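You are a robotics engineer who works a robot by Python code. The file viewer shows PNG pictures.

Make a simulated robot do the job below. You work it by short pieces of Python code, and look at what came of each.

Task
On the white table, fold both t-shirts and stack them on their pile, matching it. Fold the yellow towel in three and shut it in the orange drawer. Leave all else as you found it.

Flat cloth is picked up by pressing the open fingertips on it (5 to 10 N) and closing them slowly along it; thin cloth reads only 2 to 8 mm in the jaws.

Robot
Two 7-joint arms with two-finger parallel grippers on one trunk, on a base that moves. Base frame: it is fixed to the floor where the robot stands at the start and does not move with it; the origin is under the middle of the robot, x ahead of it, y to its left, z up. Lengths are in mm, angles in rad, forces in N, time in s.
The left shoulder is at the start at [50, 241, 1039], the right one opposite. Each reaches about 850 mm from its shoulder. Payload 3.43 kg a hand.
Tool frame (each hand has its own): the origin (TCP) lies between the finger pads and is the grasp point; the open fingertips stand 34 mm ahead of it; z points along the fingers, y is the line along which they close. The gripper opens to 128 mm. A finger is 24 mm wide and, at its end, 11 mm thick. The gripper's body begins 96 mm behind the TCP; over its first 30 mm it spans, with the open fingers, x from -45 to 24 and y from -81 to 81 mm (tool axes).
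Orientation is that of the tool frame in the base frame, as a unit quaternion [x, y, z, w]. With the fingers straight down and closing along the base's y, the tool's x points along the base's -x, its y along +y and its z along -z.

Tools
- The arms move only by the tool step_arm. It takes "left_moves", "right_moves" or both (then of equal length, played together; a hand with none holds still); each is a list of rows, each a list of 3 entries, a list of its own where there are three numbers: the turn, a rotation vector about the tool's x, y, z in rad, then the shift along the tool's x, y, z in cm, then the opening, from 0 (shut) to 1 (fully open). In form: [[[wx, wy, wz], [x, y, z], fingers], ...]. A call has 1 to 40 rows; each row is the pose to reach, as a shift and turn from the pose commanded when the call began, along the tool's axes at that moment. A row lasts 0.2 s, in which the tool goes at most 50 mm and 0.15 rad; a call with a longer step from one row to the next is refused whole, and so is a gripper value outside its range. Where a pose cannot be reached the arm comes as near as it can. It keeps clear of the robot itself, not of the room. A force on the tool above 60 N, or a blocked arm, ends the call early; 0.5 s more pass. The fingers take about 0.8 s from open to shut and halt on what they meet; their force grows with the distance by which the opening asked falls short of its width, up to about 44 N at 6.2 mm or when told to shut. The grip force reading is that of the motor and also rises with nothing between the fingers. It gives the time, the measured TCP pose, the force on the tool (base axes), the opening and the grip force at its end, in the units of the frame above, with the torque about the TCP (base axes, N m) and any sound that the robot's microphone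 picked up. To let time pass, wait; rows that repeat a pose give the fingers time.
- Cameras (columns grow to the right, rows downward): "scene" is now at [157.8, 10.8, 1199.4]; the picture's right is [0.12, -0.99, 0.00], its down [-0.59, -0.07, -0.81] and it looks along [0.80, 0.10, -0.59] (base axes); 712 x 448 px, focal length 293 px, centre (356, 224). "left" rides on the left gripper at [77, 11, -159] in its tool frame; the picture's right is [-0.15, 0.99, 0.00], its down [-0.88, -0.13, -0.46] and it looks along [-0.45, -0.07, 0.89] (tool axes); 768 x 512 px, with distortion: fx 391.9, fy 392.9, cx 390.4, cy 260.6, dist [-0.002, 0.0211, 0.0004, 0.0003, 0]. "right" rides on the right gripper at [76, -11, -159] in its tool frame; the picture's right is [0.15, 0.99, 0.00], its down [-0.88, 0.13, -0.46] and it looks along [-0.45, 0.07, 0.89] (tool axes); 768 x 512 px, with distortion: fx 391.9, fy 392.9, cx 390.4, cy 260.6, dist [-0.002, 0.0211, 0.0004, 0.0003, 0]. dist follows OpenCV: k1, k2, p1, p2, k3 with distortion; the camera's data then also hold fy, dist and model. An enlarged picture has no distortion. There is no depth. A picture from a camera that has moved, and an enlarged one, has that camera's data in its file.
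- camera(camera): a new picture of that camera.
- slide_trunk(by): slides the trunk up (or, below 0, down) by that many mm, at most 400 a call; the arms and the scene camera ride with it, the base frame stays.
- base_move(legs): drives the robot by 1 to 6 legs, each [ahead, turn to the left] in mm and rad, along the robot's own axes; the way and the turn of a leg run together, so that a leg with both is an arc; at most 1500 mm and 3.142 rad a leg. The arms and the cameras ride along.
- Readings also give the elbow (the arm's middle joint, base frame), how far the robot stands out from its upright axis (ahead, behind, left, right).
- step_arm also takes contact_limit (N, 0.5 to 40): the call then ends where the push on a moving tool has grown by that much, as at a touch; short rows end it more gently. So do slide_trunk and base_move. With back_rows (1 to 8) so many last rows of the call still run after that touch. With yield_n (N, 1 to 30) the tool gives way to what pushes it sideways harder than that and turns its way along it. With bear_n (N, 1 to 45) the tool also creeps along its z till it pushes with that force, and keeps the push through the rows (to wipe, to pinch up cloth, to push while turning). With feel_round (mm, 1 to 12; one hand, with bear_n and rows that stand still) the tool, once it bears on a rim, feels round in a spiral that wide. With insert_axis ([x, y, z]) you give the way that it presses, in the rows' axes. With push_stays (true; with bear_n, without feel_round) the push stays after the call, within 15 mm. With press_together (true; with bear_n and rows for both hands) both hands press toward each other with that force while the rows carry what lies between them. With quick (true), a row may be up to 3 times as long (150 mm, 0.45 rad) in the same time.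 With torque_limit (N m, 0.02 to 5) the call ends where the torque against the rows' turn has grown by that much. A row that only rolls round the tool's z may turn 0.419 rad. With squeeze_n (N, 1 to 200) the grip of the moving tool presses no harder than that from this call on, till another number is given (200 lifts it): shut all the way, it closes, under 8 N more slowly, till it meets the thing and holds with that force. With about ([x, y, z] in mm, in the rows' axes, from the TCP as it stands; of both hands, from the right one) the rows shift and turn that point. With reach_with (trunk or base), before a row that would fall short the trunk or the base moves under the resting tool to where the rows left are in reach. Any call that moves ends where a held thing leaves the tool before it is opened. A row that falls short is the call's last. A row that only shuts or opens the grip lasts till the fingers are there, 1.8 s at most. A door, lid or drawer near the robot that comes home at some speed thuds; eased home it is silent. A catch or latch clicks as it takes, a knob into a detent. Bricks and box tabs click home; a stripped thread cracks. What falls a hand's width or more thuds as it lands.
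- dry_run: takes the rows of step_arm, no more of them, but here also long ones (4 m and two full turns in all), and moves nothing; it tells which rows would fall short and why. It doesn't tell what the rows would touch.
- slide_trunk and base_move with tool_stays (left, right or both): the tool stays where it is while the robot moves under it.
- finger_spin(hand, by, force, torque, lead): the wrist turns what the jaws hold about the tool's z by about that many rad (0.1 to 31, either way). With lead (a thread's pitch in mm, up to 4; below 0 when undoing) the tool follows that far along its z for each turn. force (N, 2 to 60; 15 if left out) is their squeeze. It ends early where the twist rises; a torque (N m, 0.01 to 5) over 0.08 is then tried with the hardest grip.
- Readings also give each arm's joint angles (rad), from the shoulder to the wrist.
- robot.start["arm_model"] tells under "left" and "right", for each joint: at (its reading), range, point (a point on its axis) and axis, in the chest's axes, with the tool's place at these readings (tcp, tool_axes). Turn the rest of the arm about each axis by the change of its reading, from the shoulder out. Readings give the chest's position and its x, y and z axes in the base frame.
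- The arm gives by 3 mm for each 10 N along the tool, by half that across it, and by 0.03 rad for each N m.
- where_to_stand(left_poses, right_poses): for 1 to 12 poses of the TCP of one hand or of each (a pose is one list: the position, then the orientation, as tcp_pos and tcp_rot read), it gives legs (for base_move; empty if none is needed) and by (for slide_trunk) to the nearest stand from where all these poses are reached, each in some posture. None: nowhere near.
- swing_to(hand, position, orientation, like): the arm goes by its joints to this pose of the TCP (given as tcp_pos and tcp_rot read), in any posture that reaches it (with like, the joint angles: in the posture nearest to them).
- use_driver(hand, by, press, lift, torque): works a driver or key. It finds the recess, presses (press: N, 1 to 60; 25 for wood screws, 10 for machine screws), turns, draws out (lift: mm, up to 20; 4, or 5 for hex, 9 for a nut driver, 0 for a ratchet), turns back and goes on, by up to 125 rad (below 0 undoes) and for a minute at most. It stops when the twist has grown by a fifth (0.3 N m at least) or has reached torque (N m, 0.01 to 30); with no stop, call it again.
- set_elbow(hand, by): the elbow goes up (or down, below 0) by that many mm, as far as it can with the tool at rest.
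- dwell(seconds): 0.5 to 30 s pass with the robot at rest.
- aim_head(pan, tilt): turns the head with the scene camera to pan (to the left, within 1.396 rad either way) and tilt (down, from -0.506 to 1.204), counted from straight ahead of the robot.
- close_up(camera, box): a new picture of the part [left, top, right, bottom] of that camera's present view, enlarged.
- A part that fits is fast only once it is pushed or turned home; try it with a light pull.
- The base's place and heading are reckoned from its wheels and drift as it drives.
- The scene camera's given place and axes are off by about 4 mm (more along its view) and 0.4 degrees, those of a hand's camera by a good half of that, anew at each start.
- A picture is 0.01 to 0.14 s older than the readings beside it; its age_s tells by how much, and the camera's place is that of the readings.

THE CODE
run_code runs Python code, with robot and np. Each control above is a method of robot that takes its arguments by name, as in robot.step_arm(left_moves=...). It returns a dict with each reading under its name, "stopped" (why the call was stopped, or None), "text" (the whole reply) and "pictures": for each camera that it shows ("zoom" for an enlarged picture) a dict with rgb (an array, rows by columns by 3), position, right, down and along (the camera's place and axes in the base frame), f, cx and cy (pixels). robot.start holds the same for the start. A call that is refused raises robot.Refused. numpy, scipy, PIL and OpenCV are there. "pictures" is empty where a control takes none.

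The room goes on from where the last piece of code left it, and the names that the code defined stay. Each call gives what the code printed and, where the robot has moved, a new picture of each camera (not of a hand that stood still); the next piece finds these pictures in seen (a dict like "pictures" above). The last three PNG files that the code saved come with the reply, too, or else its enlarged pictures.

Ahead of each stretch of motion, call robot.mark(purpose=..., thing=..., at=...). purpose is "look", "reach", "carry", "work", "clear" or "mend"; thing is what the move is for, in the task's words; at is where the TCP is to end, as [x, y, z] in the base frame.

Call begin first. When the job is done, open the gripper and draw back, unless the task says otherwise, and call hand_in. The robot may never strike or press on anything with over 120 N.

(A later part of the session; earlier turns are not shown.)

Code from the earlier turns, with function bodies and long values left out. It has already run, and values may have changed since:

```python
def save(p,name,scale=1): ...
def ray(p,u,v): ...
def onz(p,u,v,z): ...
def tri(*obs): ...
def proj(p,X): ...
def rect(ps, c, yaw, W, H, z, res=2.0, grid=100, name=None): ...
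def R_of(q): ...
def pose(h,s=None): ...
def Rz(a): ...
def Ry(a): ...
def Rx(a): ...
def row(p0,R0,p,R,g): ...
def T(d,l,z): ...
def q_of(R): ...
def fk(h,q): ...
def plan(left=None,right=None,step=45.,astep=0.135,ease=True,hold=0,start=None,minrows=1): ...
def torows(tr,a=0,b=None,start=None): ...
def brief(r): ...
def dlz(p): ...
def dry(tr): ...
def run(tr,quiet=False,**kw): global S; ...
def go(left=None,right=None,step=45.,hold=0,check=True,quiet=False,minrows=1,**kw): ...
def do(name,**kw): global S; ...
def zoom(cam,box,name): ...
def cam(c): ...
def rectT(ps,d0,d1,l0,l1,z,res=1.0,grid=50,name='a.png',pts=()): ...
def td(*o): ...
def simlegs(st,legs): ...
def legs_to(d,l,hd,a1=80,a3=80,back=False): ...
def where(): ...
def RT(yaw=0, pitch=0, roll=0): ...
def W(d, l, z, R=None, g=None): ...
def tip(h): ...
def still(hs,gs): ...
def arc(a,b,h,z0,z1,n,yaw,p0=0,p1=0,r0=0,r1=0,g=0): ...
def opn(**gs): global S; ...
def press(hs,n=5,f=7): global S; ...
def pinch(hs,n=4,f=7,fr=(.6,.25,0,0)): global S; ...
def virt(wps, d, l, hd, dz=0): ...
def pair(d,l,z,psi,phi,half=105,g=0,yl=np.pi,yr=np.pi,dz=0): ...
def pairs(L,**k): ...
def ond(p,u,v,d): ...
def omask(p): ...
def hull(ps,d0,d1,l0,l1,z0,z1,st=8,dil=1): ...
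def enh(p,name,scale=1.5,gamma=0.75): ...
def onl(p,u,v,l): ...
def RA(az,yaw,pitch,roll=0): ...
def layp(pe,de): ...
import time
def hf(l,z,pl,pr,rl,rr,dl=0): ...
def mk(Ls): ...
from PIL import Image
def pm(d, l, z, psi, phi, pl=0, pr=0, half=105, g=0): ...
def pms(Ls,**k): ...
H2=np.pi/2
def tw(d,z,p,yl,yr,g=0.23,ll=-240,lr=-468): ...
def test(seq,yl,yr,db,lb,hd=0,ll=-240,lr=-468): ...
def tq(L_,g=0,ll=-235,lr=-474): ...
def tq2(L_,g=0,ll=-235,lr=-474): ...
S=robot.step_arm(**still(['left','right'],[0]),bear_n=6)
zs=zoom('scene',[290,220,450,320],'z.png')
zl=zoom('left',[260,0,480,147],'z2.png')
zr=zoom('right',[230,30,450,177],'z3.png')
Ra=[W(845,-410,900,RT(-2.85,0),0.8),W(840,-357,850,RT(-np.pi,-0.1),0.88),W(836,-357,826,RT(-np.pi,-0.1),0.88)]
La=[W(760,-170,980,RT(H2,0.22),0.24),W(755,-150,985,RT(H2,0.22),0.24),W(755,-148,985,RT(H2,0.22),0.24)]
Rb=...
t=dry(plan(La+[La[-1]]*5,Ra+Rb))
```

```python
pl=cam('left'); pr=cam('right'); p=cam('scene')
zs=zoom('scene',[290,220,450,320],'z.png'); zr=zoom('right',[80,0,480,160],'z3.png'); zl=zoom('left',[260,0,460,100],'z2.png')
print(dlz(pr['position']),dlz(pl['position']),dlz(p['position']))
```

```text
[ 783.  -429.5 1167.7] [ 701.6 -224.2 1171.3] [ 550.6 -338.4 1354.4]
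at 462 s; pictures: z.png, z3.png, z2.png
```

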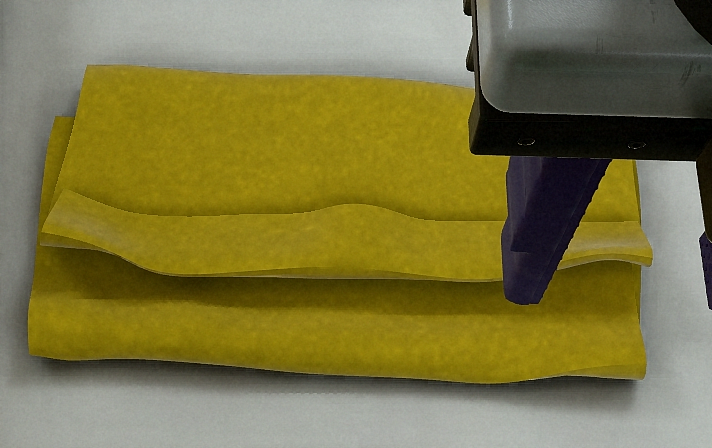

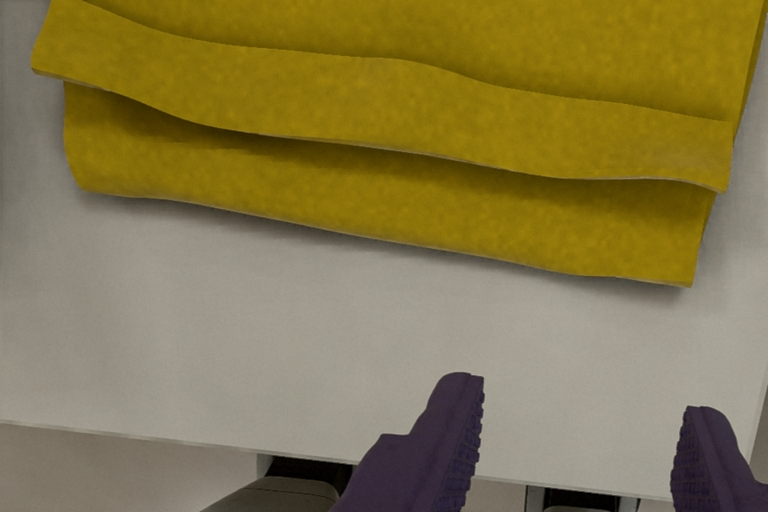

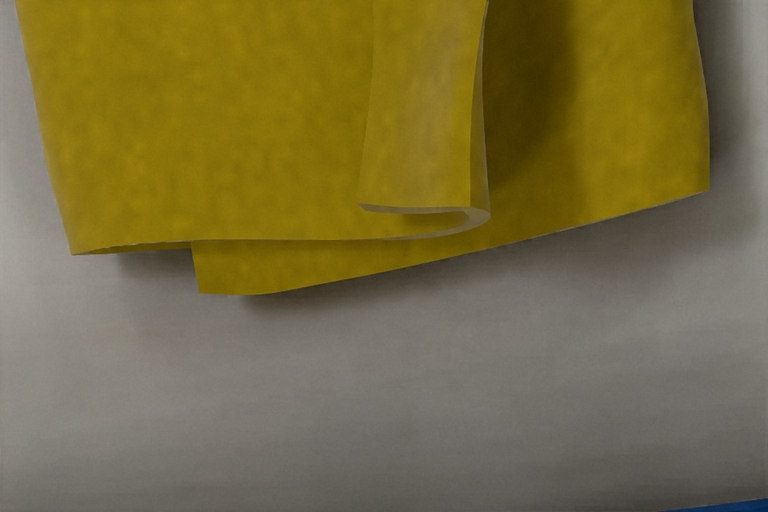

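```python
print('mid edge'); td((zs,352,204),(zr,395,58))
print('left tail corner'); td((zs,64,190),(zl,360,205))
print('left apex'); td((zs,43,232),(zl,470,208),(zr,33,69))
print('right tail corner'); td((zs,640,221),(zr,731,121))
print('near right'); td((zs,644,378),(zr,691,287))
print('near left'); td((zs,30,355),(zr,78,186),(zl,708,190))
# edge curve matching: for scene points on the tail edge find best z against right-cam edge polyline
edge_r=np.array([(85,0),(130,22),(170,36),(220,44),(280,50),(340,56),(395,58),(430,64),(460,74),(500,86),(560,96),(640,107),(731,121)],float)
for u,v in ((110,206),(150,214),(200,216),(260,214),(310,209),(352,204),(400,213),(440,220),(490,221),(600,221)):
    best=None
    for z in np.arange(805,850,0.5):
        X=onz(zs,u,v,z); q=proj(zr,X); e=abs(np.interp(q[0],edge_r[:,0],edge_r[:,1])-q[1])
        if best is None or e<best[0]: best=(e,dlz(X).round(1))
    print(u,best[1])
for u,v in ((72,254),(190,241),(300,239),(400,239),(450,232)):
    print('flap left edge',dlz(onl(zl,u,v,-229.5)).round(1))
```

```text
mid edge
[ 803.9 -354.   837. ] [4.1, 4.1]
left tail corner
[ 804.9 -231.8  838.6] [1.1, 1.1]
left apex
[ 780.1 -227.   852.4] [2.5, 1.4, 3.4]
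right tail corner
[ 804.1 -484.9  821.5] [1.3, 1.3]
near right
[ 735.9 -481.8  811.6] [0.0, 0.0]
near left
[ 737.6 -222.6  825.6] [3.5, 5.2, 2.2]
110 [ 803.7 -249.7  824. ]
150 [ 802.2 -267.4  820. ]
200 [ 803.2 -289.6  817. ]
260 [ 804.7 -316.6  817.5]
310 [ 806.5 -339.1  820. ]
352 [ 806.8 -357.7  825.5]
400 [ 804.4 -379.3  822.5]
440 [ 803.6 -397.5  818. ]
490 [ 803.7 -419.9  818. ]
600 [ 804.6 -469.   819. ]
flap left edge [ 711.9 -443.5  966. ]
flap left edge [ 712.5 -443.7  924.8]
flap left edge [ 760.8 -457.6  733.1]
flap left edge [1140.  -566.6 -716.2]
flap left edge [ 1257.2  -600.3 -1420. ]
at 462 s; pictures: none, as the robot has not moved
```

```python
robot.mark(purpose='mend',thing='yellow towel curled edge',at=T(770,-357,850).tolist())
RR=RT(-np.pi,0.03)
go(right=[W(815,-375,885,RR,0.85),W(830,-357,845,RR,0.9),W(829,-357,813,RR,0.9)],step=38,quiet=True)
print(tip('right'),S['right_force'])
go(right=[W(797,-357,812.5,RR,0.9),W(779,-357,814,RR,0.9),W(768,-357,819,RR,0.9)],step=14)
print(tip('right'))
zs=zoom('scene',[280,220,460,333],'z.png')
```

```text
[ 829.8 -357.   814. ] [-0.1, 0.2, 1.4]
t=465.9 stop=None
 left: pos [ 759.7   64.4 1018. ] dlz [ 747.9 -148.1 1018. ] F [-1.3, -0.5, -0.6] w 30.0 gf 0.0 q [1.91, 0.94, -1.81, 2.43, -1.63, 1.42, -0.12]
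 right: pos [ 835.4 -131.8  852.3] dlz [ 766.4 -357.5  852.3] F [1.2, 0.9, -0.5] w 114.9 gf 0.0 q [1.7, 0.18, -2.15, 1.88, -1.65, 1.0, 1.72] | [] {"right joints allow a turn about the tool's z of": [1.222, -4.712], 'stops so far': 1}
[ 767.4 -357.4  818.3]
at 466 s; pictures: scene, right, z.png
```

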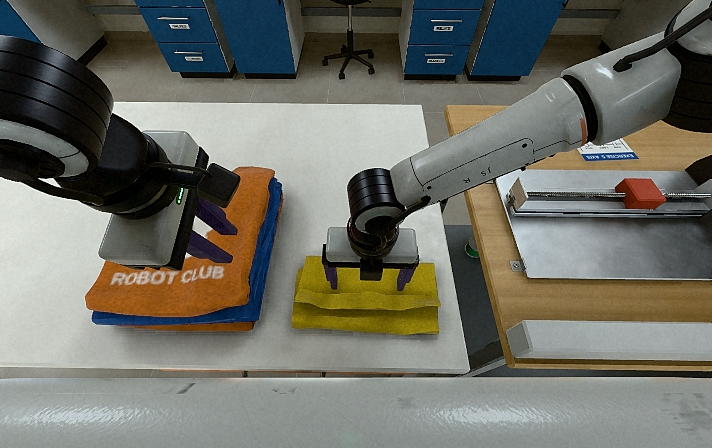

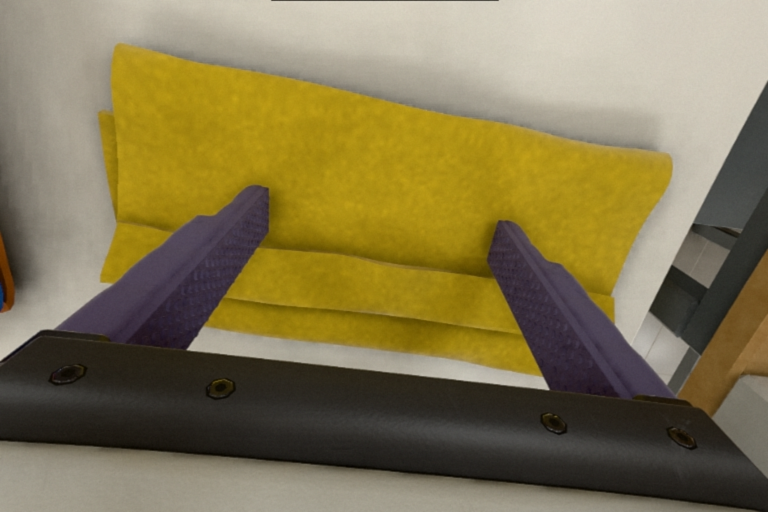

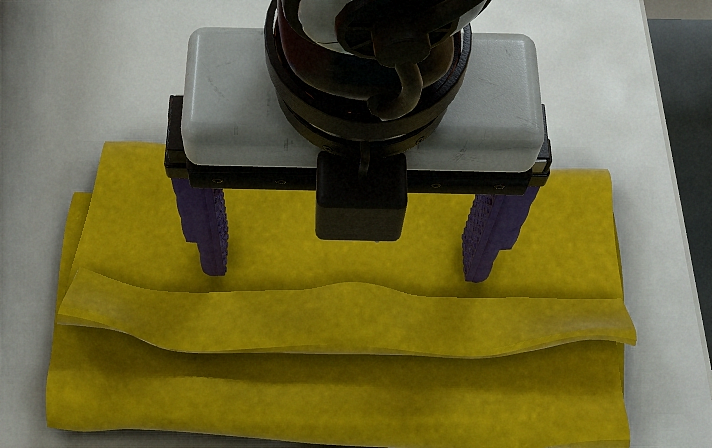

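```python
p0=cam('scene')
go(right=[W(745,-357,817.5,RR,0.9)],step=8)
print(tip('right'))
zs=zoom('scene',[280,240,460,353],'z.png'); p=cam('scene')
a_=rectT([p0],620,880,-520,-190,815,res=0.5,name='b.png'); b_=rectT([p],620,880,-520,-190,815,res=0.5,name='c.png')
o=Image.new('RGB',(1324,520)); o.paste(a_,(0,0)); o.paste(b_,(664,0)); o.save('d.png'); Image.open('z.png').save('z.png')
```

```text
t=467.1 stop=None
 left: pos [ 759.8   64.4 1018. ] dlz [ 748.  -148.1 1018. ] F [-1.2, -0.5, -0.6] w 30.0 gf 0.1 q [1.91, 0.94, -1.81, 2.43, -1.63, 1.42, -0.12]
 right: pos [ 814.2 -137.8  852.4] dlz [ 744.4 -357.4  852.4] F [0.7, 1.0, -1.0] w 114.9 gf 0.1 q [1.7, 0.17, -2.15, 1.95, -1.69, 1.01, 1.82] | [] {"right joints allow a turn about the tool's z of": [1.222, -4.712], 'stops so far': 1}
[ 745.4 -357.3  818.4]
at 467 s; pictures: scene, right, c.png, d.png, z.png
```

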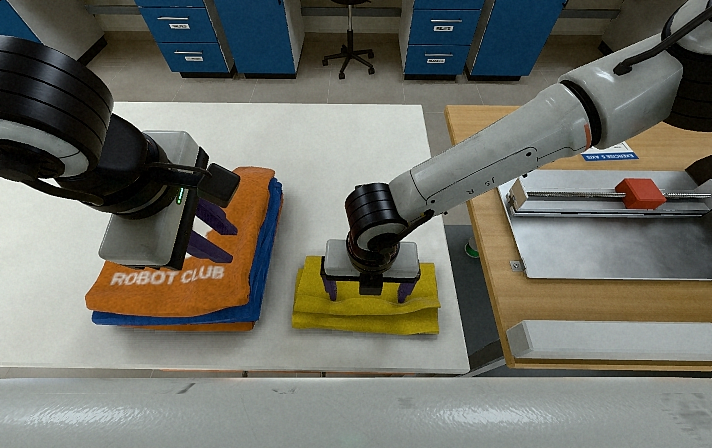

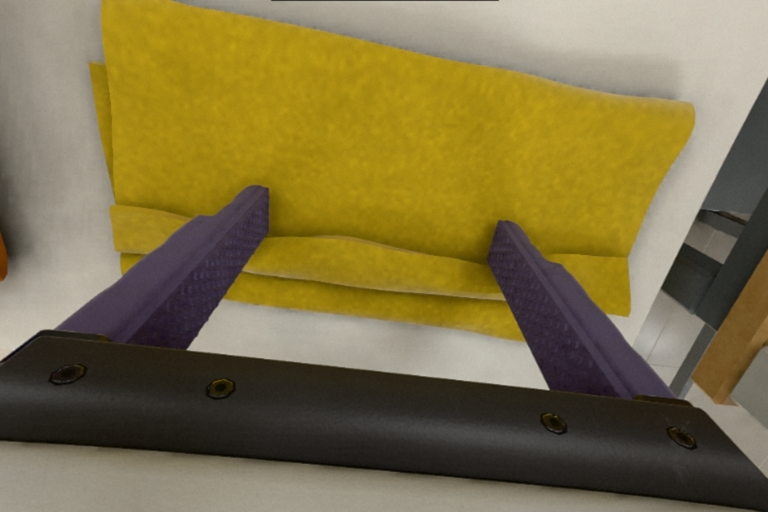

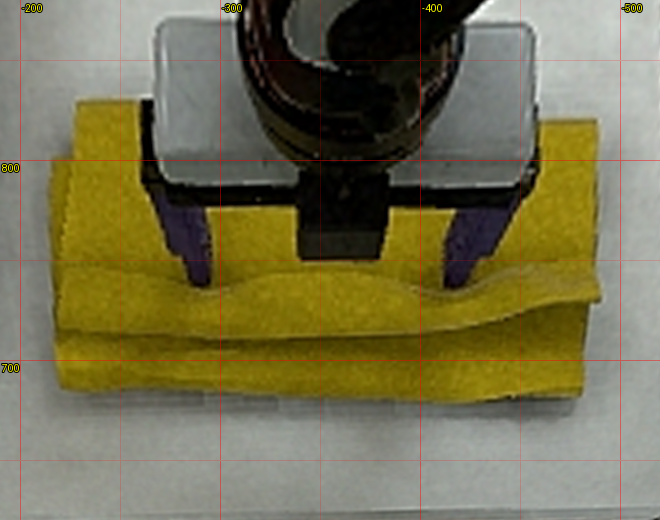

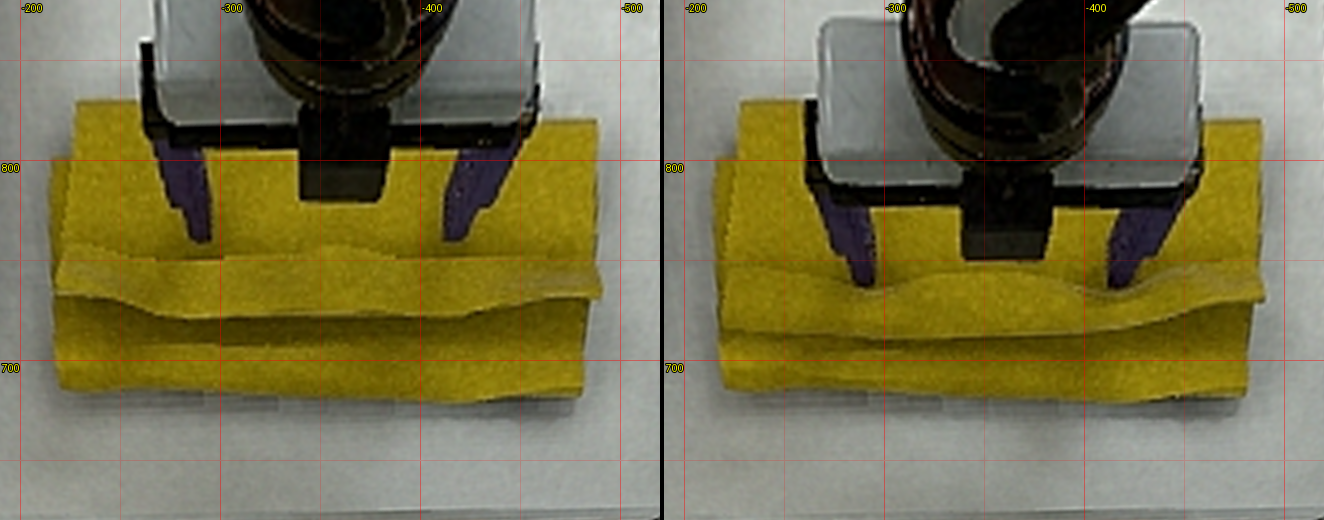

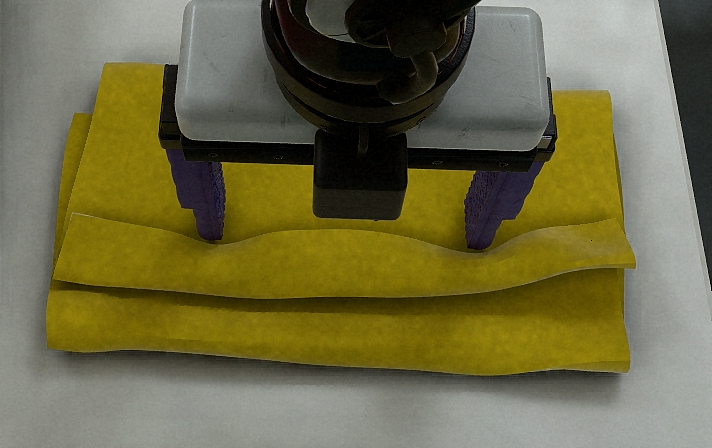

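```python
go(right=[W(722,-357,818.5,RR,0.9),W(706,-357,822,RR,0.9)],step=10)
print(tip('right'))
zs=zoom('scene',[280,240,460,353],'z.png')
```

```text
t=468.5 stop=None
 left: pos [ 759.7   64.4 1017.9] dlz [ 747.9 -148.1 1017.9] F [-1.1, 0.2, 0.3] w 30.0 gf 0.0 q [1.91, 0.94, -1.81, 2.43, -1.64, 1.42, -0.11]
 right: pos [ 775.7 -147.7  855.5] dlz [ 704.7 -356.3  855.5] F [0.7, 1.4, -0.3] w 114.9 gf 0.0 q [1.71, 0.13, -2.15, 2.06, -1.75, 1.02, 1.97] | [] {"right joints allow a turn about the tool's z of": [1.047, -4.887], 'stops so far': 1}
[ 705.7 -356.5  821.5]
at 469 s; pictures: scene, right, z.png
```

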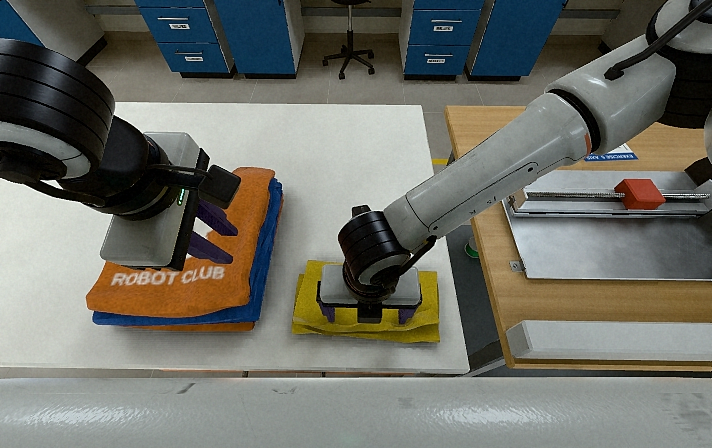

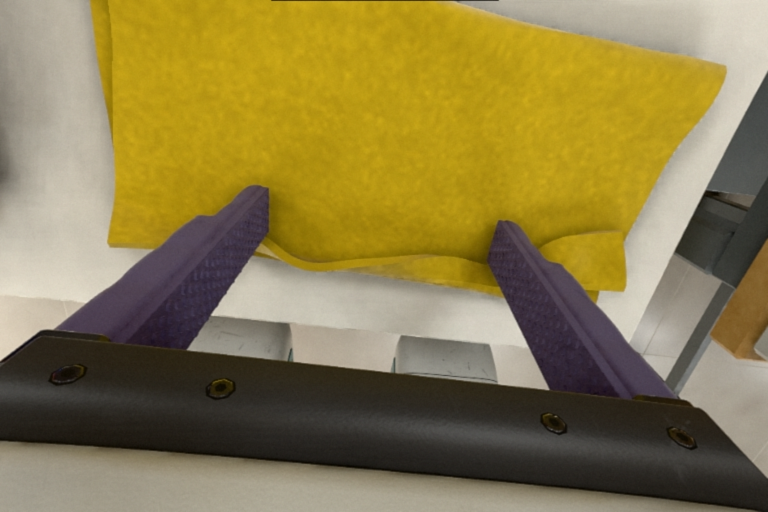

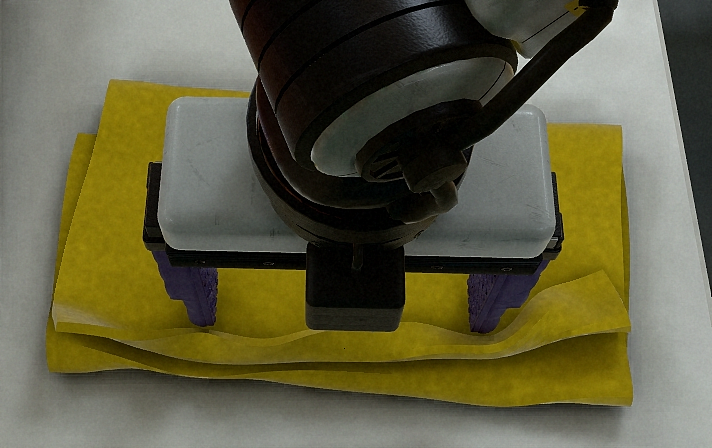

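```python
go(right=[W(694,-366,826,RR,0.9),W(676,-385,830,RR,0.9),W(660,-400,842,RR,0.9),W(665,-420,900,RT(-np.pi,0.0),0.6),W(700,-470,975,RT(-np.pi,0.05),0.4)],step=20)
print(tip('right'))
zs=zoom('scene',[280,245,460,358],'z.png'); p=cam('scene'); rectT([p],600,880,-540,-170,815,res=0.5,name='a.png')
```

```text
t=471.5 stop=None
 left: pos [ 759.7   64.5 1017.9] dlz [ 747.9 -148.  1017.9] F [-1.3, 2.4, -0.5] w 30.0 gf 0.1 q [1.9, 0.94, -1.82, 2.43, -1.65, 1.41, -0.11]
 right: pos [ 800.7 -258.5 1009.2] dlz [ 698.1 -469.7 1009.2] F [-2.1, 0.2, -0.3] w 51.0 gf 0.1 q [2.13, 0.66, -2.02, 2.44, -1.39, 1.2, 1.68] | [] {"right joints allow a turn about the tool's z of": [1.571, -4.712], 'stops so far': 1}
[ 699.7 -469.7  975.2]
at 472 s; pictures: scene, right, z.png, a.png
```

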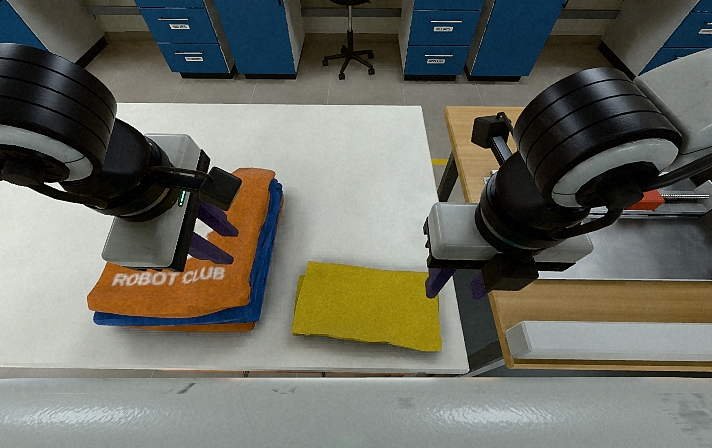

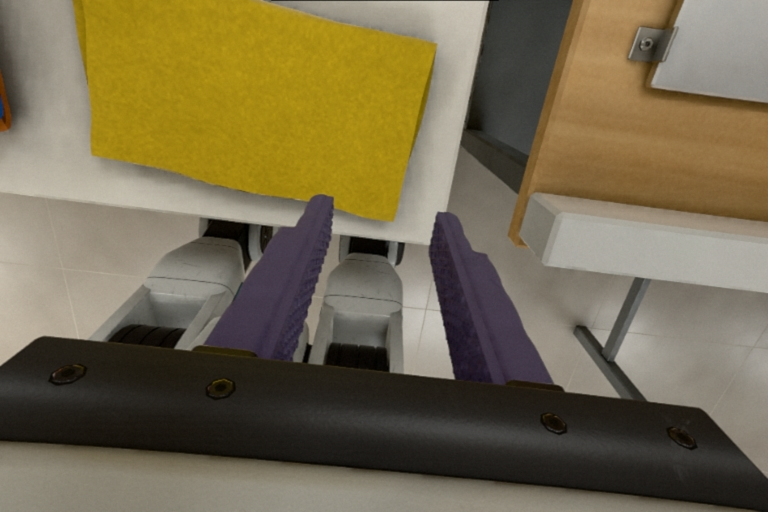

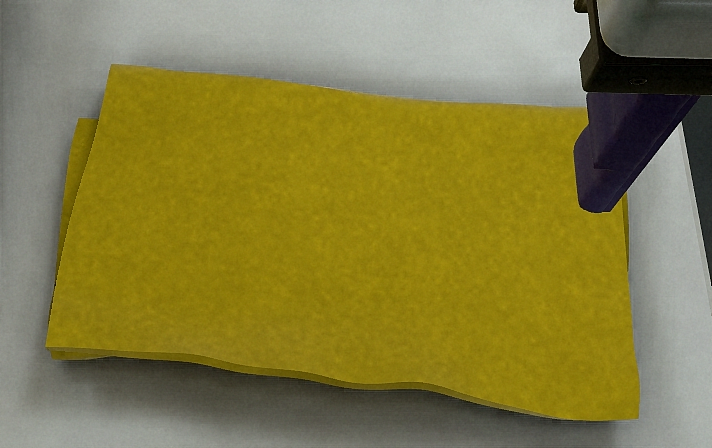

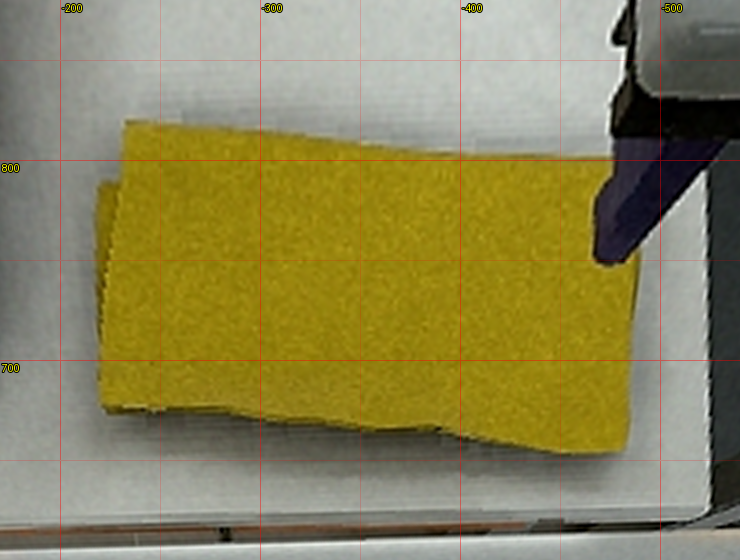

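```python
for db in (110,70):
  for (p0_,p1_) in ((0.4,0.4),(0.55,0.55),(0.35,0.35)):
    for lh in (-190,-160):
      a=[W(600,lh,850,RT(H2,p0_),0.24),W(575,lh,745,RT(H2,p0_),0.24),W(602,lh,680,RT(H2,p0_),0.24),W(480,lh,680,RT(H2,(p0_+p1_)/2),0),W(362,lh,680,RT(H2,p1_),0)]
      print('L',db,p0_,lh,dry(plan(virt(a,db,-350,0.02)))[:210])
for db in (110,70):
  for p0_ in (0.4,0.55):
      a=[W(600,-300,850,RT(-H2,p0_),0.24),W(575,-200,745,RT(-H2,p0_),0.24),W(602,-200,680,RT(-H2,p0_),0.24),W(362,-200,680,RT(-H2,p0_),0)]
      print('R',db,p0_,dry(plan(right=virt(a,db,-350,0.02)))[:210])
```

```text
L 110 0.4 -190 left hand would fall short: row 17, 18 (row 17: joint 3, 5 at its end (1 is at the shoulder); short by 25.0 mm and 0.017 rad; another posture of the arm reaches the last pose; with reach_with the robot looks fo
L 110 0.4 -160 left hand would fall short: row 16, 17, 18 (row 16: joint 3, 5 at its end (1 is at the shoulder); short by 26.0 mm and 0.017 rad; another posture of the arm reaches the last pose; with reach_with the robot look
L 110 0.55 -190 left hand would fall short: row 14, 15, 16, 17, 18 (row 14: joint 3, 5 at its end (1 is at the shoulder); short by 35.0 mm and 0.017 rad; no clear posture reaches the last pose from here; it does with the base 
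L 110 0.55 -160 left hand would fall short: row 13, 14, 15, 16, 17, 18 (row 13: joint 3, 5 at its end (1 is at the shoulder); short by 36.0 mm and 0.0 rad; no clear posture reaches the last pose from here; it does with the bas
L 110 0.35 -190 left hand would fall short: row 18 (row 18: joint 3, 5 at its end (1 is at the shoulder); short by 9.0 mm and 0.017 rad; another posture of the arm reaches the last pose; with reach_with the robot looks for a p
L 110 0.35 -160 left hand would fall short: row 17, 18 (row 17: joint 3, 5 at its end (1 is at the shoulder); short by 34.0 mm and 0.0 rad; another posture of the arm reaches the last pose; with reach_with the robot looks for 
L 70 0.4 -190 every row is in reach
L 70 0.4 -160 left hand would fall short: row 18, 19 (row 18: joint 3, 5 at its end (1 is at the shoulder); short by 25.0 mm and 0.017 rad; another posture of the arm reaches the last pose; with reach_with the robot looks fo
L 70 0.55 -190 left hand would fall short: row 16, 17, 18, 19 (row 16: joint 3, 5 at its end (1 is at the shoulder); short by 36.0 mm and 0.017 rad; another posture of the arm reaches the last pose; with reach_with the robot 
L 70 0.55 -160 left hand would fall short: row 15, 16, 17, 18, 19 (row 15: joint 3, 5 at its end (1 is at the shoulder); short by 34.0 mm and 0.017 rad; another posture of the arm reaches the last pose; with reach_with the ro
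L 70 0.35 -190 every row is in reach
L 70 0.35 -160 left hand would fall short: row 19 (row 19: joint 3, 5 at its end (1 is at the shoulder); short by 9.0 mm and 0.017 rad; another posture of the arm reaches the last pose; with reach_with the robot looks for a p
R 110 0.4 right hand would fall short: row 26, 27, 28, 29, 30, 31, 32, 33, 34, 35, 36, 37, 38, 39 (row 26: the arm would meet the robot's body; short by 6.0 mm and 0.0 rad; no clear posture reaches the last pose from her
R 110 0.55 right hand would fall short: row 26, 27, 28, 29, 30, 31, 32, 33, 34, 35, 36, 37, 38, 39 (row 26: the arm would meet the robot's body; short by 6.0 mm and 0.0 rad; no clear posture reaches the last pose from her
R 70 0.4 right hand would fall short: row 26, 27, 28, 29, 30, 31, 32, 33, 34, 35, 36, 37 (row 26: the arm would meet the robot's body; short by 13.0 mm and 0.0 rad; no clear posture reaches the last pose from here; it d
R 70 0.55 right hand would fall short: row 26, 27, 28, 29, 30, 31, 32, 33, 34, 35, 36, 37, 38, 39 (row 26: the arm would meet the robot's body; short by 6.0 mm and 0.0 rad; no clear posture reaches the last pose from her
at 472 s; pictures: scene
```

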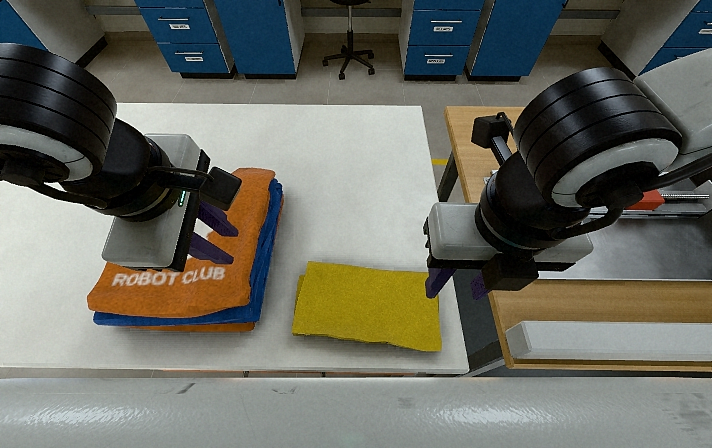

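```python
robot.mark(purpose='reach',thing='orange drawer handle',at=T(590,-190,710).tolist())
do('base_move',legs=[[-345,-0.015]]); where(); print(tip('left'),tip('right'))
p=cam('scene'); enh(p,'s.png',2); zs=zoom('scene',[200,170,440,321],'z.png')
```

```text
t=474.1 stop=None
 left: pos [ 423.4  -42.9 1018.1] dlz [ 395.1 -158.2 1018.1] F [-2.9, -0.4, -0.7] w 30.0 gf 0.1 q [1.9, 0.94, -1.82, 2.43, -1.64, 1.41, -0.11]
 right: pos [ 461.9 -366.1 1009.3] dlz [ 342.7 -479.5 1009.3] F [-0.8, 0.3, 1.3] w 51.0 gf 0.1 q [2.13, 0.66, -2.02, 2.44, -1.39, 1.2, 1.68] | [] {'stops so far': 1}
 base [150.8, -320.8, 0.304] chest [149.0, -321.2, 1223.4] out [390.0, 280.0, 540.0, 480.0] head [0.0, 0.979]
robot d,l,hd [  56.3 -350. ] 0.024
[ 402.5 -158.4  984.9] [ 344.4 -479.5  975.3]
at 474 s; pictures: scene, right, left, s.png, z.png
```

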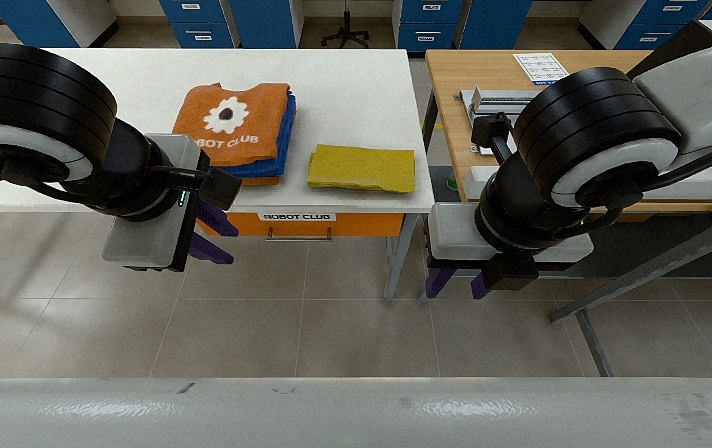

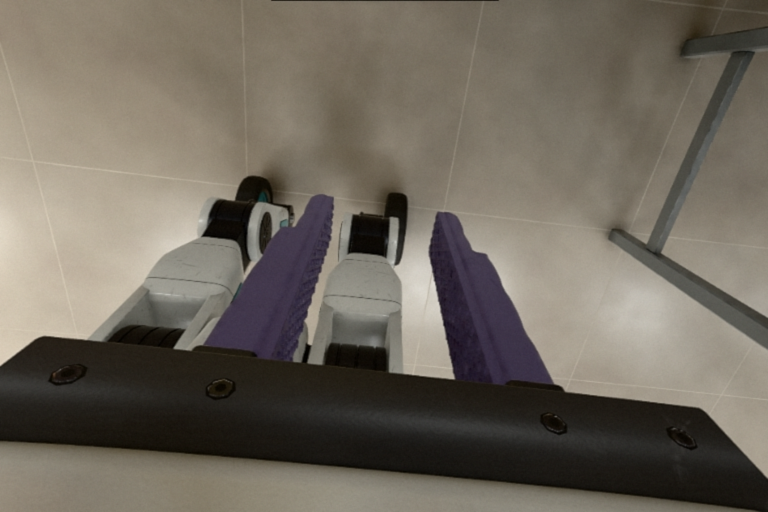

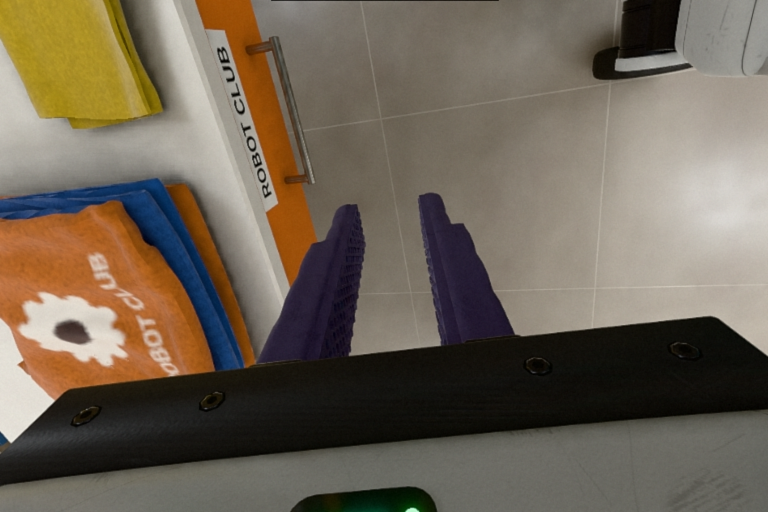

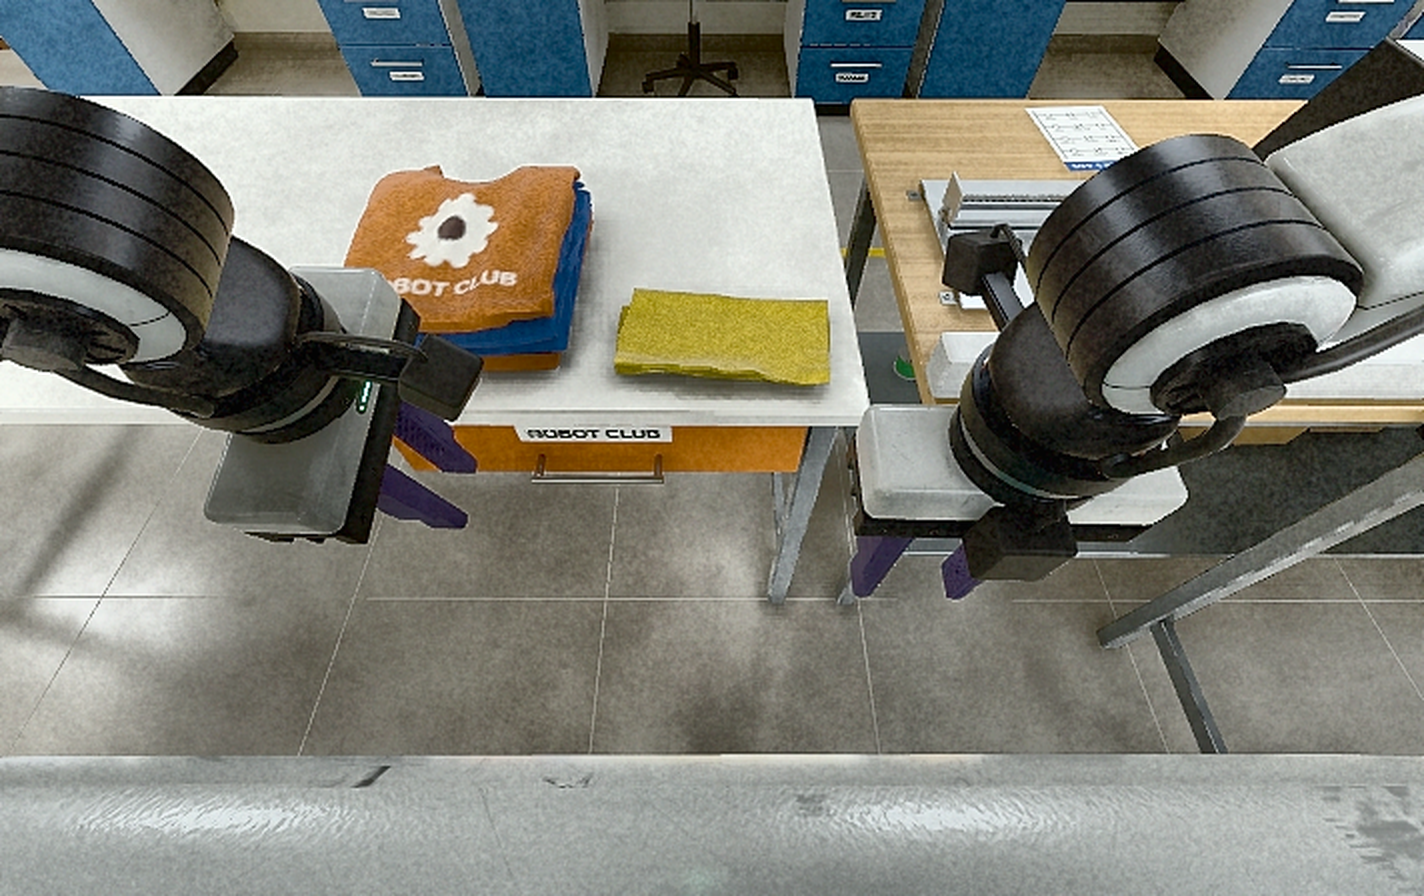

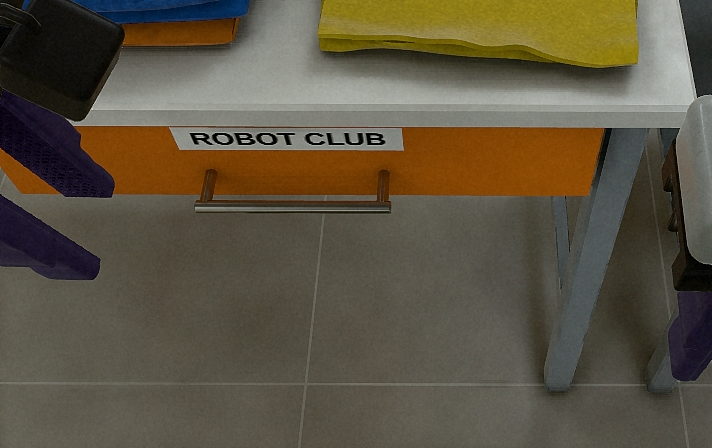

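```python
pl=cam('left'); zl=zoom('left',[170,20,440,200],'z2.png')
td((zs,194.5,207),(pl,311,183.5)); td((zs,391,207.5),(pl,274,37))
td((zs,403,150),(pl,224,30)); td((zs,180,150),(pl,278,203))
print([dlz(onz(p,u,v,799)).round(1) for u,v in ((5,204.5),(240,205.5),(420,205.5))])
zoom('scene',[0,150,178,262],'z3.png')
print([dlz(onz(p,u,v,799)).round(1) for u,v in ((5,48),(400,49.5))])
for z in (676,686,696,706): print(z,dlz(onz(zs,292,207,z)),dlz(onz(pl,292.5,110,z)))
print(dlz(p['position']),dlz(pl['position']))
```

```text
[ 584.8 -105.5  698.7] [2.1, 2.1]
[ 583.1 -277.7  704.1] [0.6, 0.6]
[ 615.6 -288.6  746. ] [0.8, 0.8]
[619.7 -94.8 735.1] [1.2, 1.2]
[array([610. , 501.1, 799. ]), array([617.6, -62.2, 799. ]), array([ 625.6, -492.1,  799. ])]
[array([1357. , 1020.4,  799. ]), array([1373.8, -493. ,  799. ])]
676 [ 598.  -184.5  676. ] [ 597.9 -198.3  676. ]
686 [ 592.1 -186.9  686. ] [ 592.9 -199.   686. ]
696 [ 586.2 -189.3  696. ] [ 587.8 -199.7  696. ]
706 [ 580.3 -191.7  706. ] [ 582.8 -200.4  706. ]
[ 196.  -347.3 1355.4] [ 347.8 -234.1 1171.4]
at 474 s; pictures: z2.png, z3.png
```

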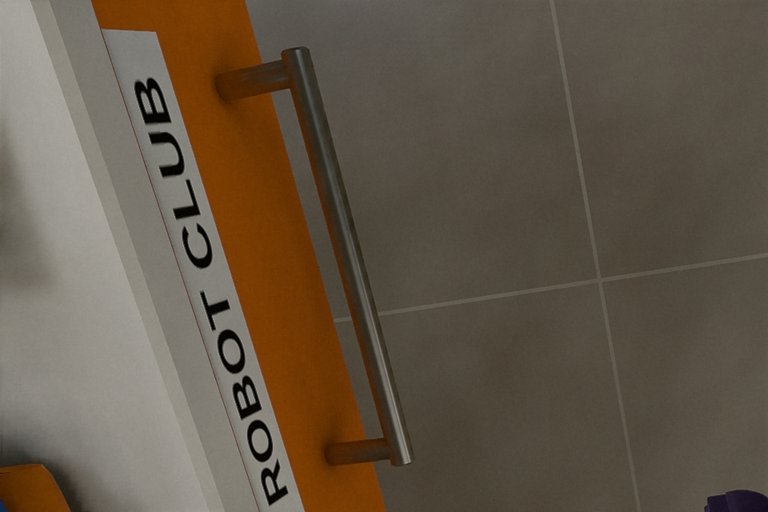

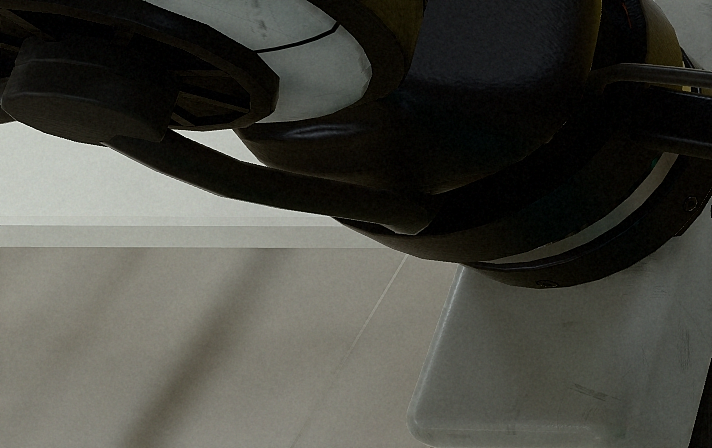

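```python
pl0=pl; zl0=zl
RH=RT(H2,0.42)
go(left=[W(505,-180,860,RT(H2,0.35),0.26),W(566,-191,750,RH,0.27)])
pl=cam('left'); enh(pl,'l.png',1.5)
```

```text
t=476.2 stop=None
 left: pos [583.9 -30.9 781.2] dlz [ 552.6 -191.1  781.2] F [-2.1, 0.1, -2.2] w 33.0 gf 0.0 q [1.36, 0.56, -2.04, 1.71, -2.36, 0.96, -0.04]
 right: pos [ 461.8 -366.3 1009.3] dlz [ 342.6 -479.7 1009.3] F [-0.3, 0.2, 1.0] w 51.0 gf 0.0 q [2.13, 0.66, -2.02, 2.43, -1.39, 1.2, 1.68] | [] {"left joints allow a turn about the tool's z of": [3.316, -3.84], 'stops so far': 1}
at 476 s; pictures: scene, left, l.png
```

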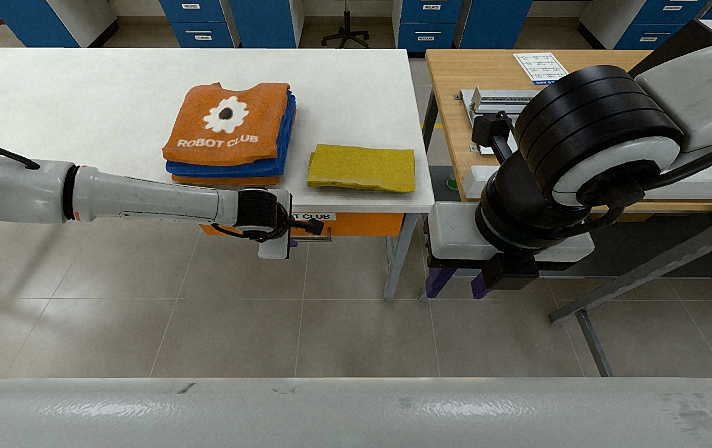

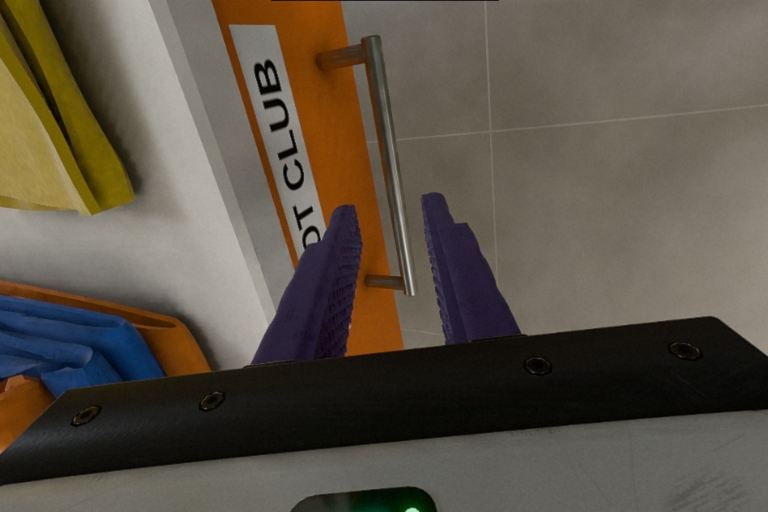

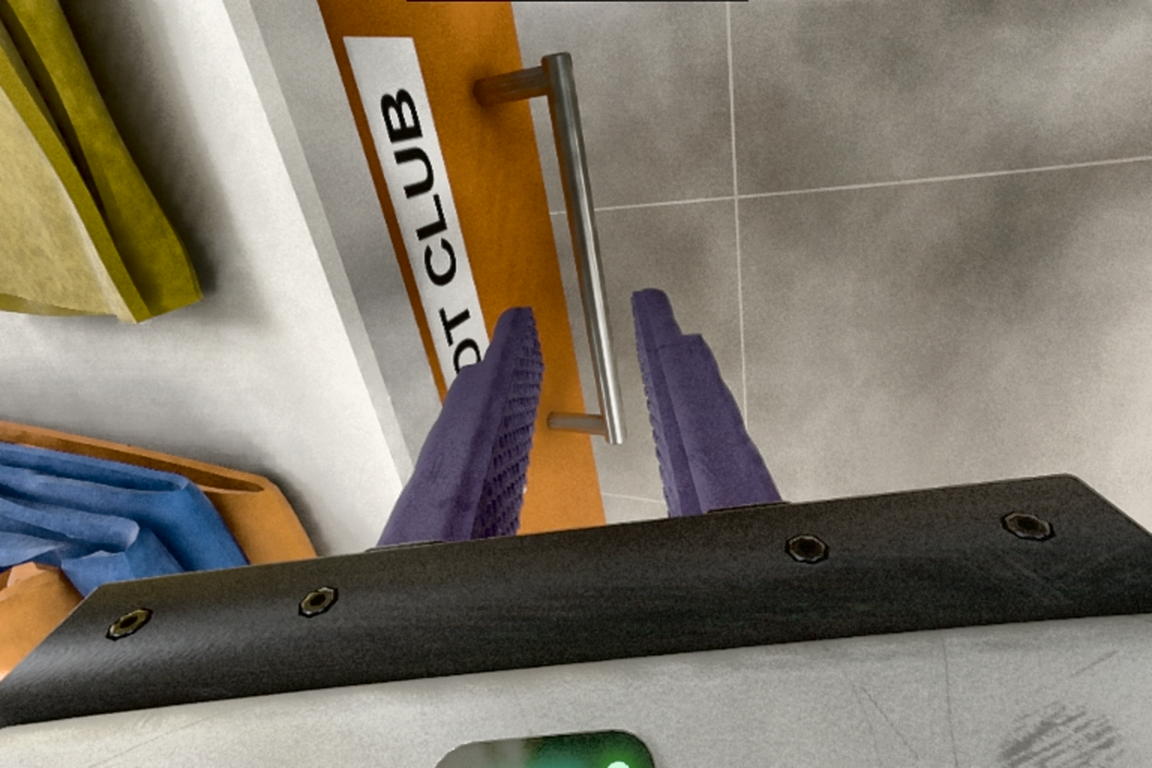

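```python
zl=zoom('left',[220,10,520,310],'z2.png')
print('right end');td((zl0,295,50),(pl,371,38)); td((zl0,295,50),(pl,371,38),(zs,391,207.5))
print('left end');td((zl0,402,462),(pl,410.5,294.5)); td((zl0,402,462),(pl,410.5,294.5),(zs,194.5,207))
print('post bases');td((zl0,222,86),(pl,322,61)); td((zl0,328,454),(pl,367,281))
print('label');td((zl0,156,31),(pl,275,25))
for z in (675,685,695,705): 
    a=dlz(onz(pl,371,38,z)); b=dlz(onz(pl,410.5,294.5,z)); a0=dlz(onz(zl0,295,50,z)); b0=dlz(onz(zl0,402,462,z))
    print(z,a.round(1),b.round(1),round(np.linalg.norm(a-b),1),round(np.linalg.norm(a0-b0),1),round(np.linalg.norm(onz(zs,391,207.5,z)-onz(zs,194.5,207,z)),1))
print('table edge from hand',dlz(onz(pl,150,0,799)),dlz(onz(pl,268,310,799)))
```

```text
right end
[ 602.5 -281.1  667.4] [0.2, 0.2]
[ 583.6 -278.1  704.2] [0.6, 1.3, 1.2]
left end
[ 590.2 -105.1  689.6] [0.0, 0.0]
[ 591.8 -101.9  685.4] [2.2, 0.6, 2.6]
post bases
[ 641.  -273.4  668.4] [0.0, 0.0]
[ 628.9 -111.8  687.1] [0.2, 0.2]
label
[ 631.2 -292.2  722. ] [0.6, 0.6]
675 [ 598.6 -280.8  675. ] [597.3 -94.9 675. ] 185.9 179.2 178.8
685 [ 593.7 -280.3  685. ] [ 592.4 -101.9  685. ] 178.4 175.6 176.2
695 [ 588.8 -279.8  695. ] [ 587.6 -108.9  695. ] 170.8 172.0 173.5
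705 [ 583.9 -279.2  705. ] [ 582.7 -115.9  705. ] 163.3 168.3 170.9
table edge from hand [ 624.7 -299.1  799. ] [ 620.5 -161.8  799. ]
at 476 s; pictures: z2.png
```

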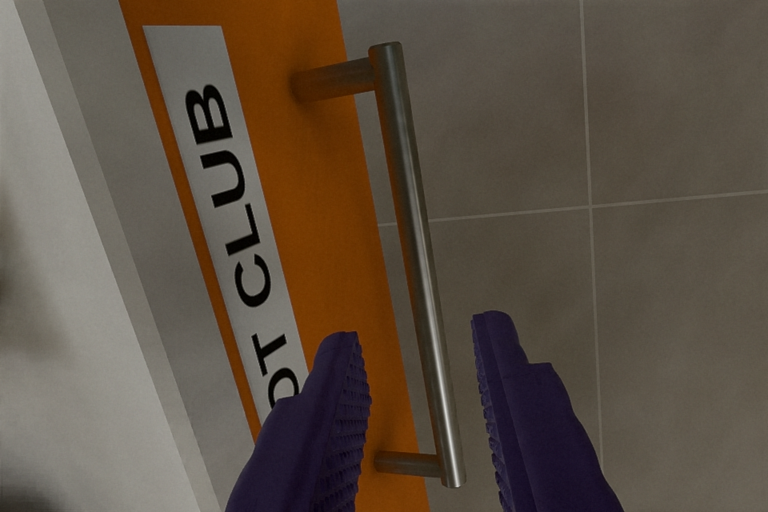

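```python
go(left=[W(598.5,-192,673.5,RH,0.22)],step=25,quiet=True); print(tip('left'),S['left_force'])
opn(left=0); print(S['left_width'],S['left_finger_force'],S['left_force'],tip('left'))
robot.mark(purpose='work',thing='orange drawer',at=T(345,-195,705).tolist())
if 7<S['left_width']<16:
    go(left=[W(578.5,-192.3,673.5,RH,0)],step=6,contact_limit=40); print(tip('left'))
```

```text
[ 598.3 -191.9  673.9] [-2.9, 0.3, -0.3]
11.8 43.7 [-2.8, 0.9, -0.5] [ 598.6 -191.9  674. ]
t=479.8 stop=None
 left: pos [601.5 -26.9 704.9] dlz [ 570.6 -192.1  704.9] F [8.2, 1.8, 0.2] w 11.8 gf 44.3 q [1.19, 0.44, -2.06, 1.43, -2.45, 0.81, -0.03]
 right: pos [ 462.2 -366.1 1009. ] dlz [ 343.  -479.6 1009. ] F [-0.8, 0.0, 1.1] w 51.0 gf 0.1 q [2.13, 0.66, -2.02, 2.44, -1.39, 1.2, 1.68] | [] {"left joints allow a turn about the tool's z of": [3.316, -3.84], 'stops so far': 1}
[ 584.9 -192.1  674. ]
at 480 s; pictures: scene, left
```

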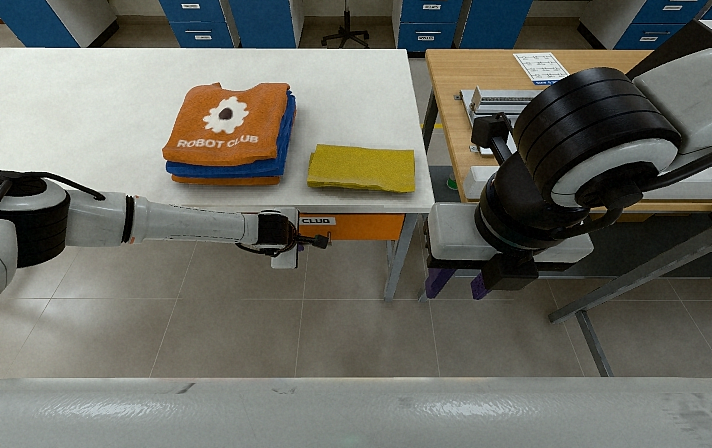

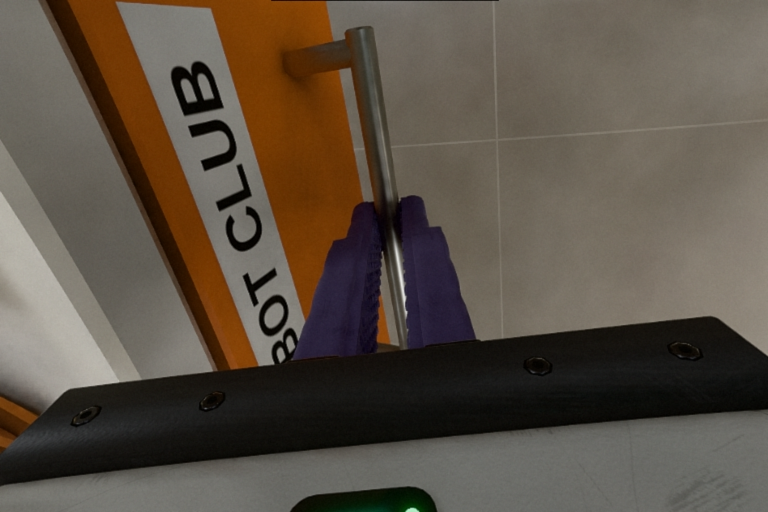

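```python
go(left=[W(445,-194,673.5,RH,0)],step=18,yield_n=10); print(tip('left'))
p=cam('scene'); zs=zoom('scene',[160,150,460,339],'z.png')
```

```text
t=482.1 stop=None
 left: pos [468.4 -67.2 705.2] dlz [ 431.6 -194.   705.2] F [10.4, -0.4, -5.0] w 11.8 gf 43.5 q [1.06, 0.61, -2.08, 1.88, -2.8, 1.08, 0.26]
 right: pos [ 462.4 -366.1 1009. ] dlz [ 343.2 -479.6 1009. ] F [-0.8, 0.0, 1.1] w 51.0 gf 0.0 q [2.13, 0.66, -2.02, 2.44, -1.39, 1.2, 1.68] | [] {"left joints allow a turn about the tool's z of": [3.665, -3.142], 'stops so far': 1}
[ 445.4 -194.2  674.1]
at 482 s; pictures: scene, left, z.png
```

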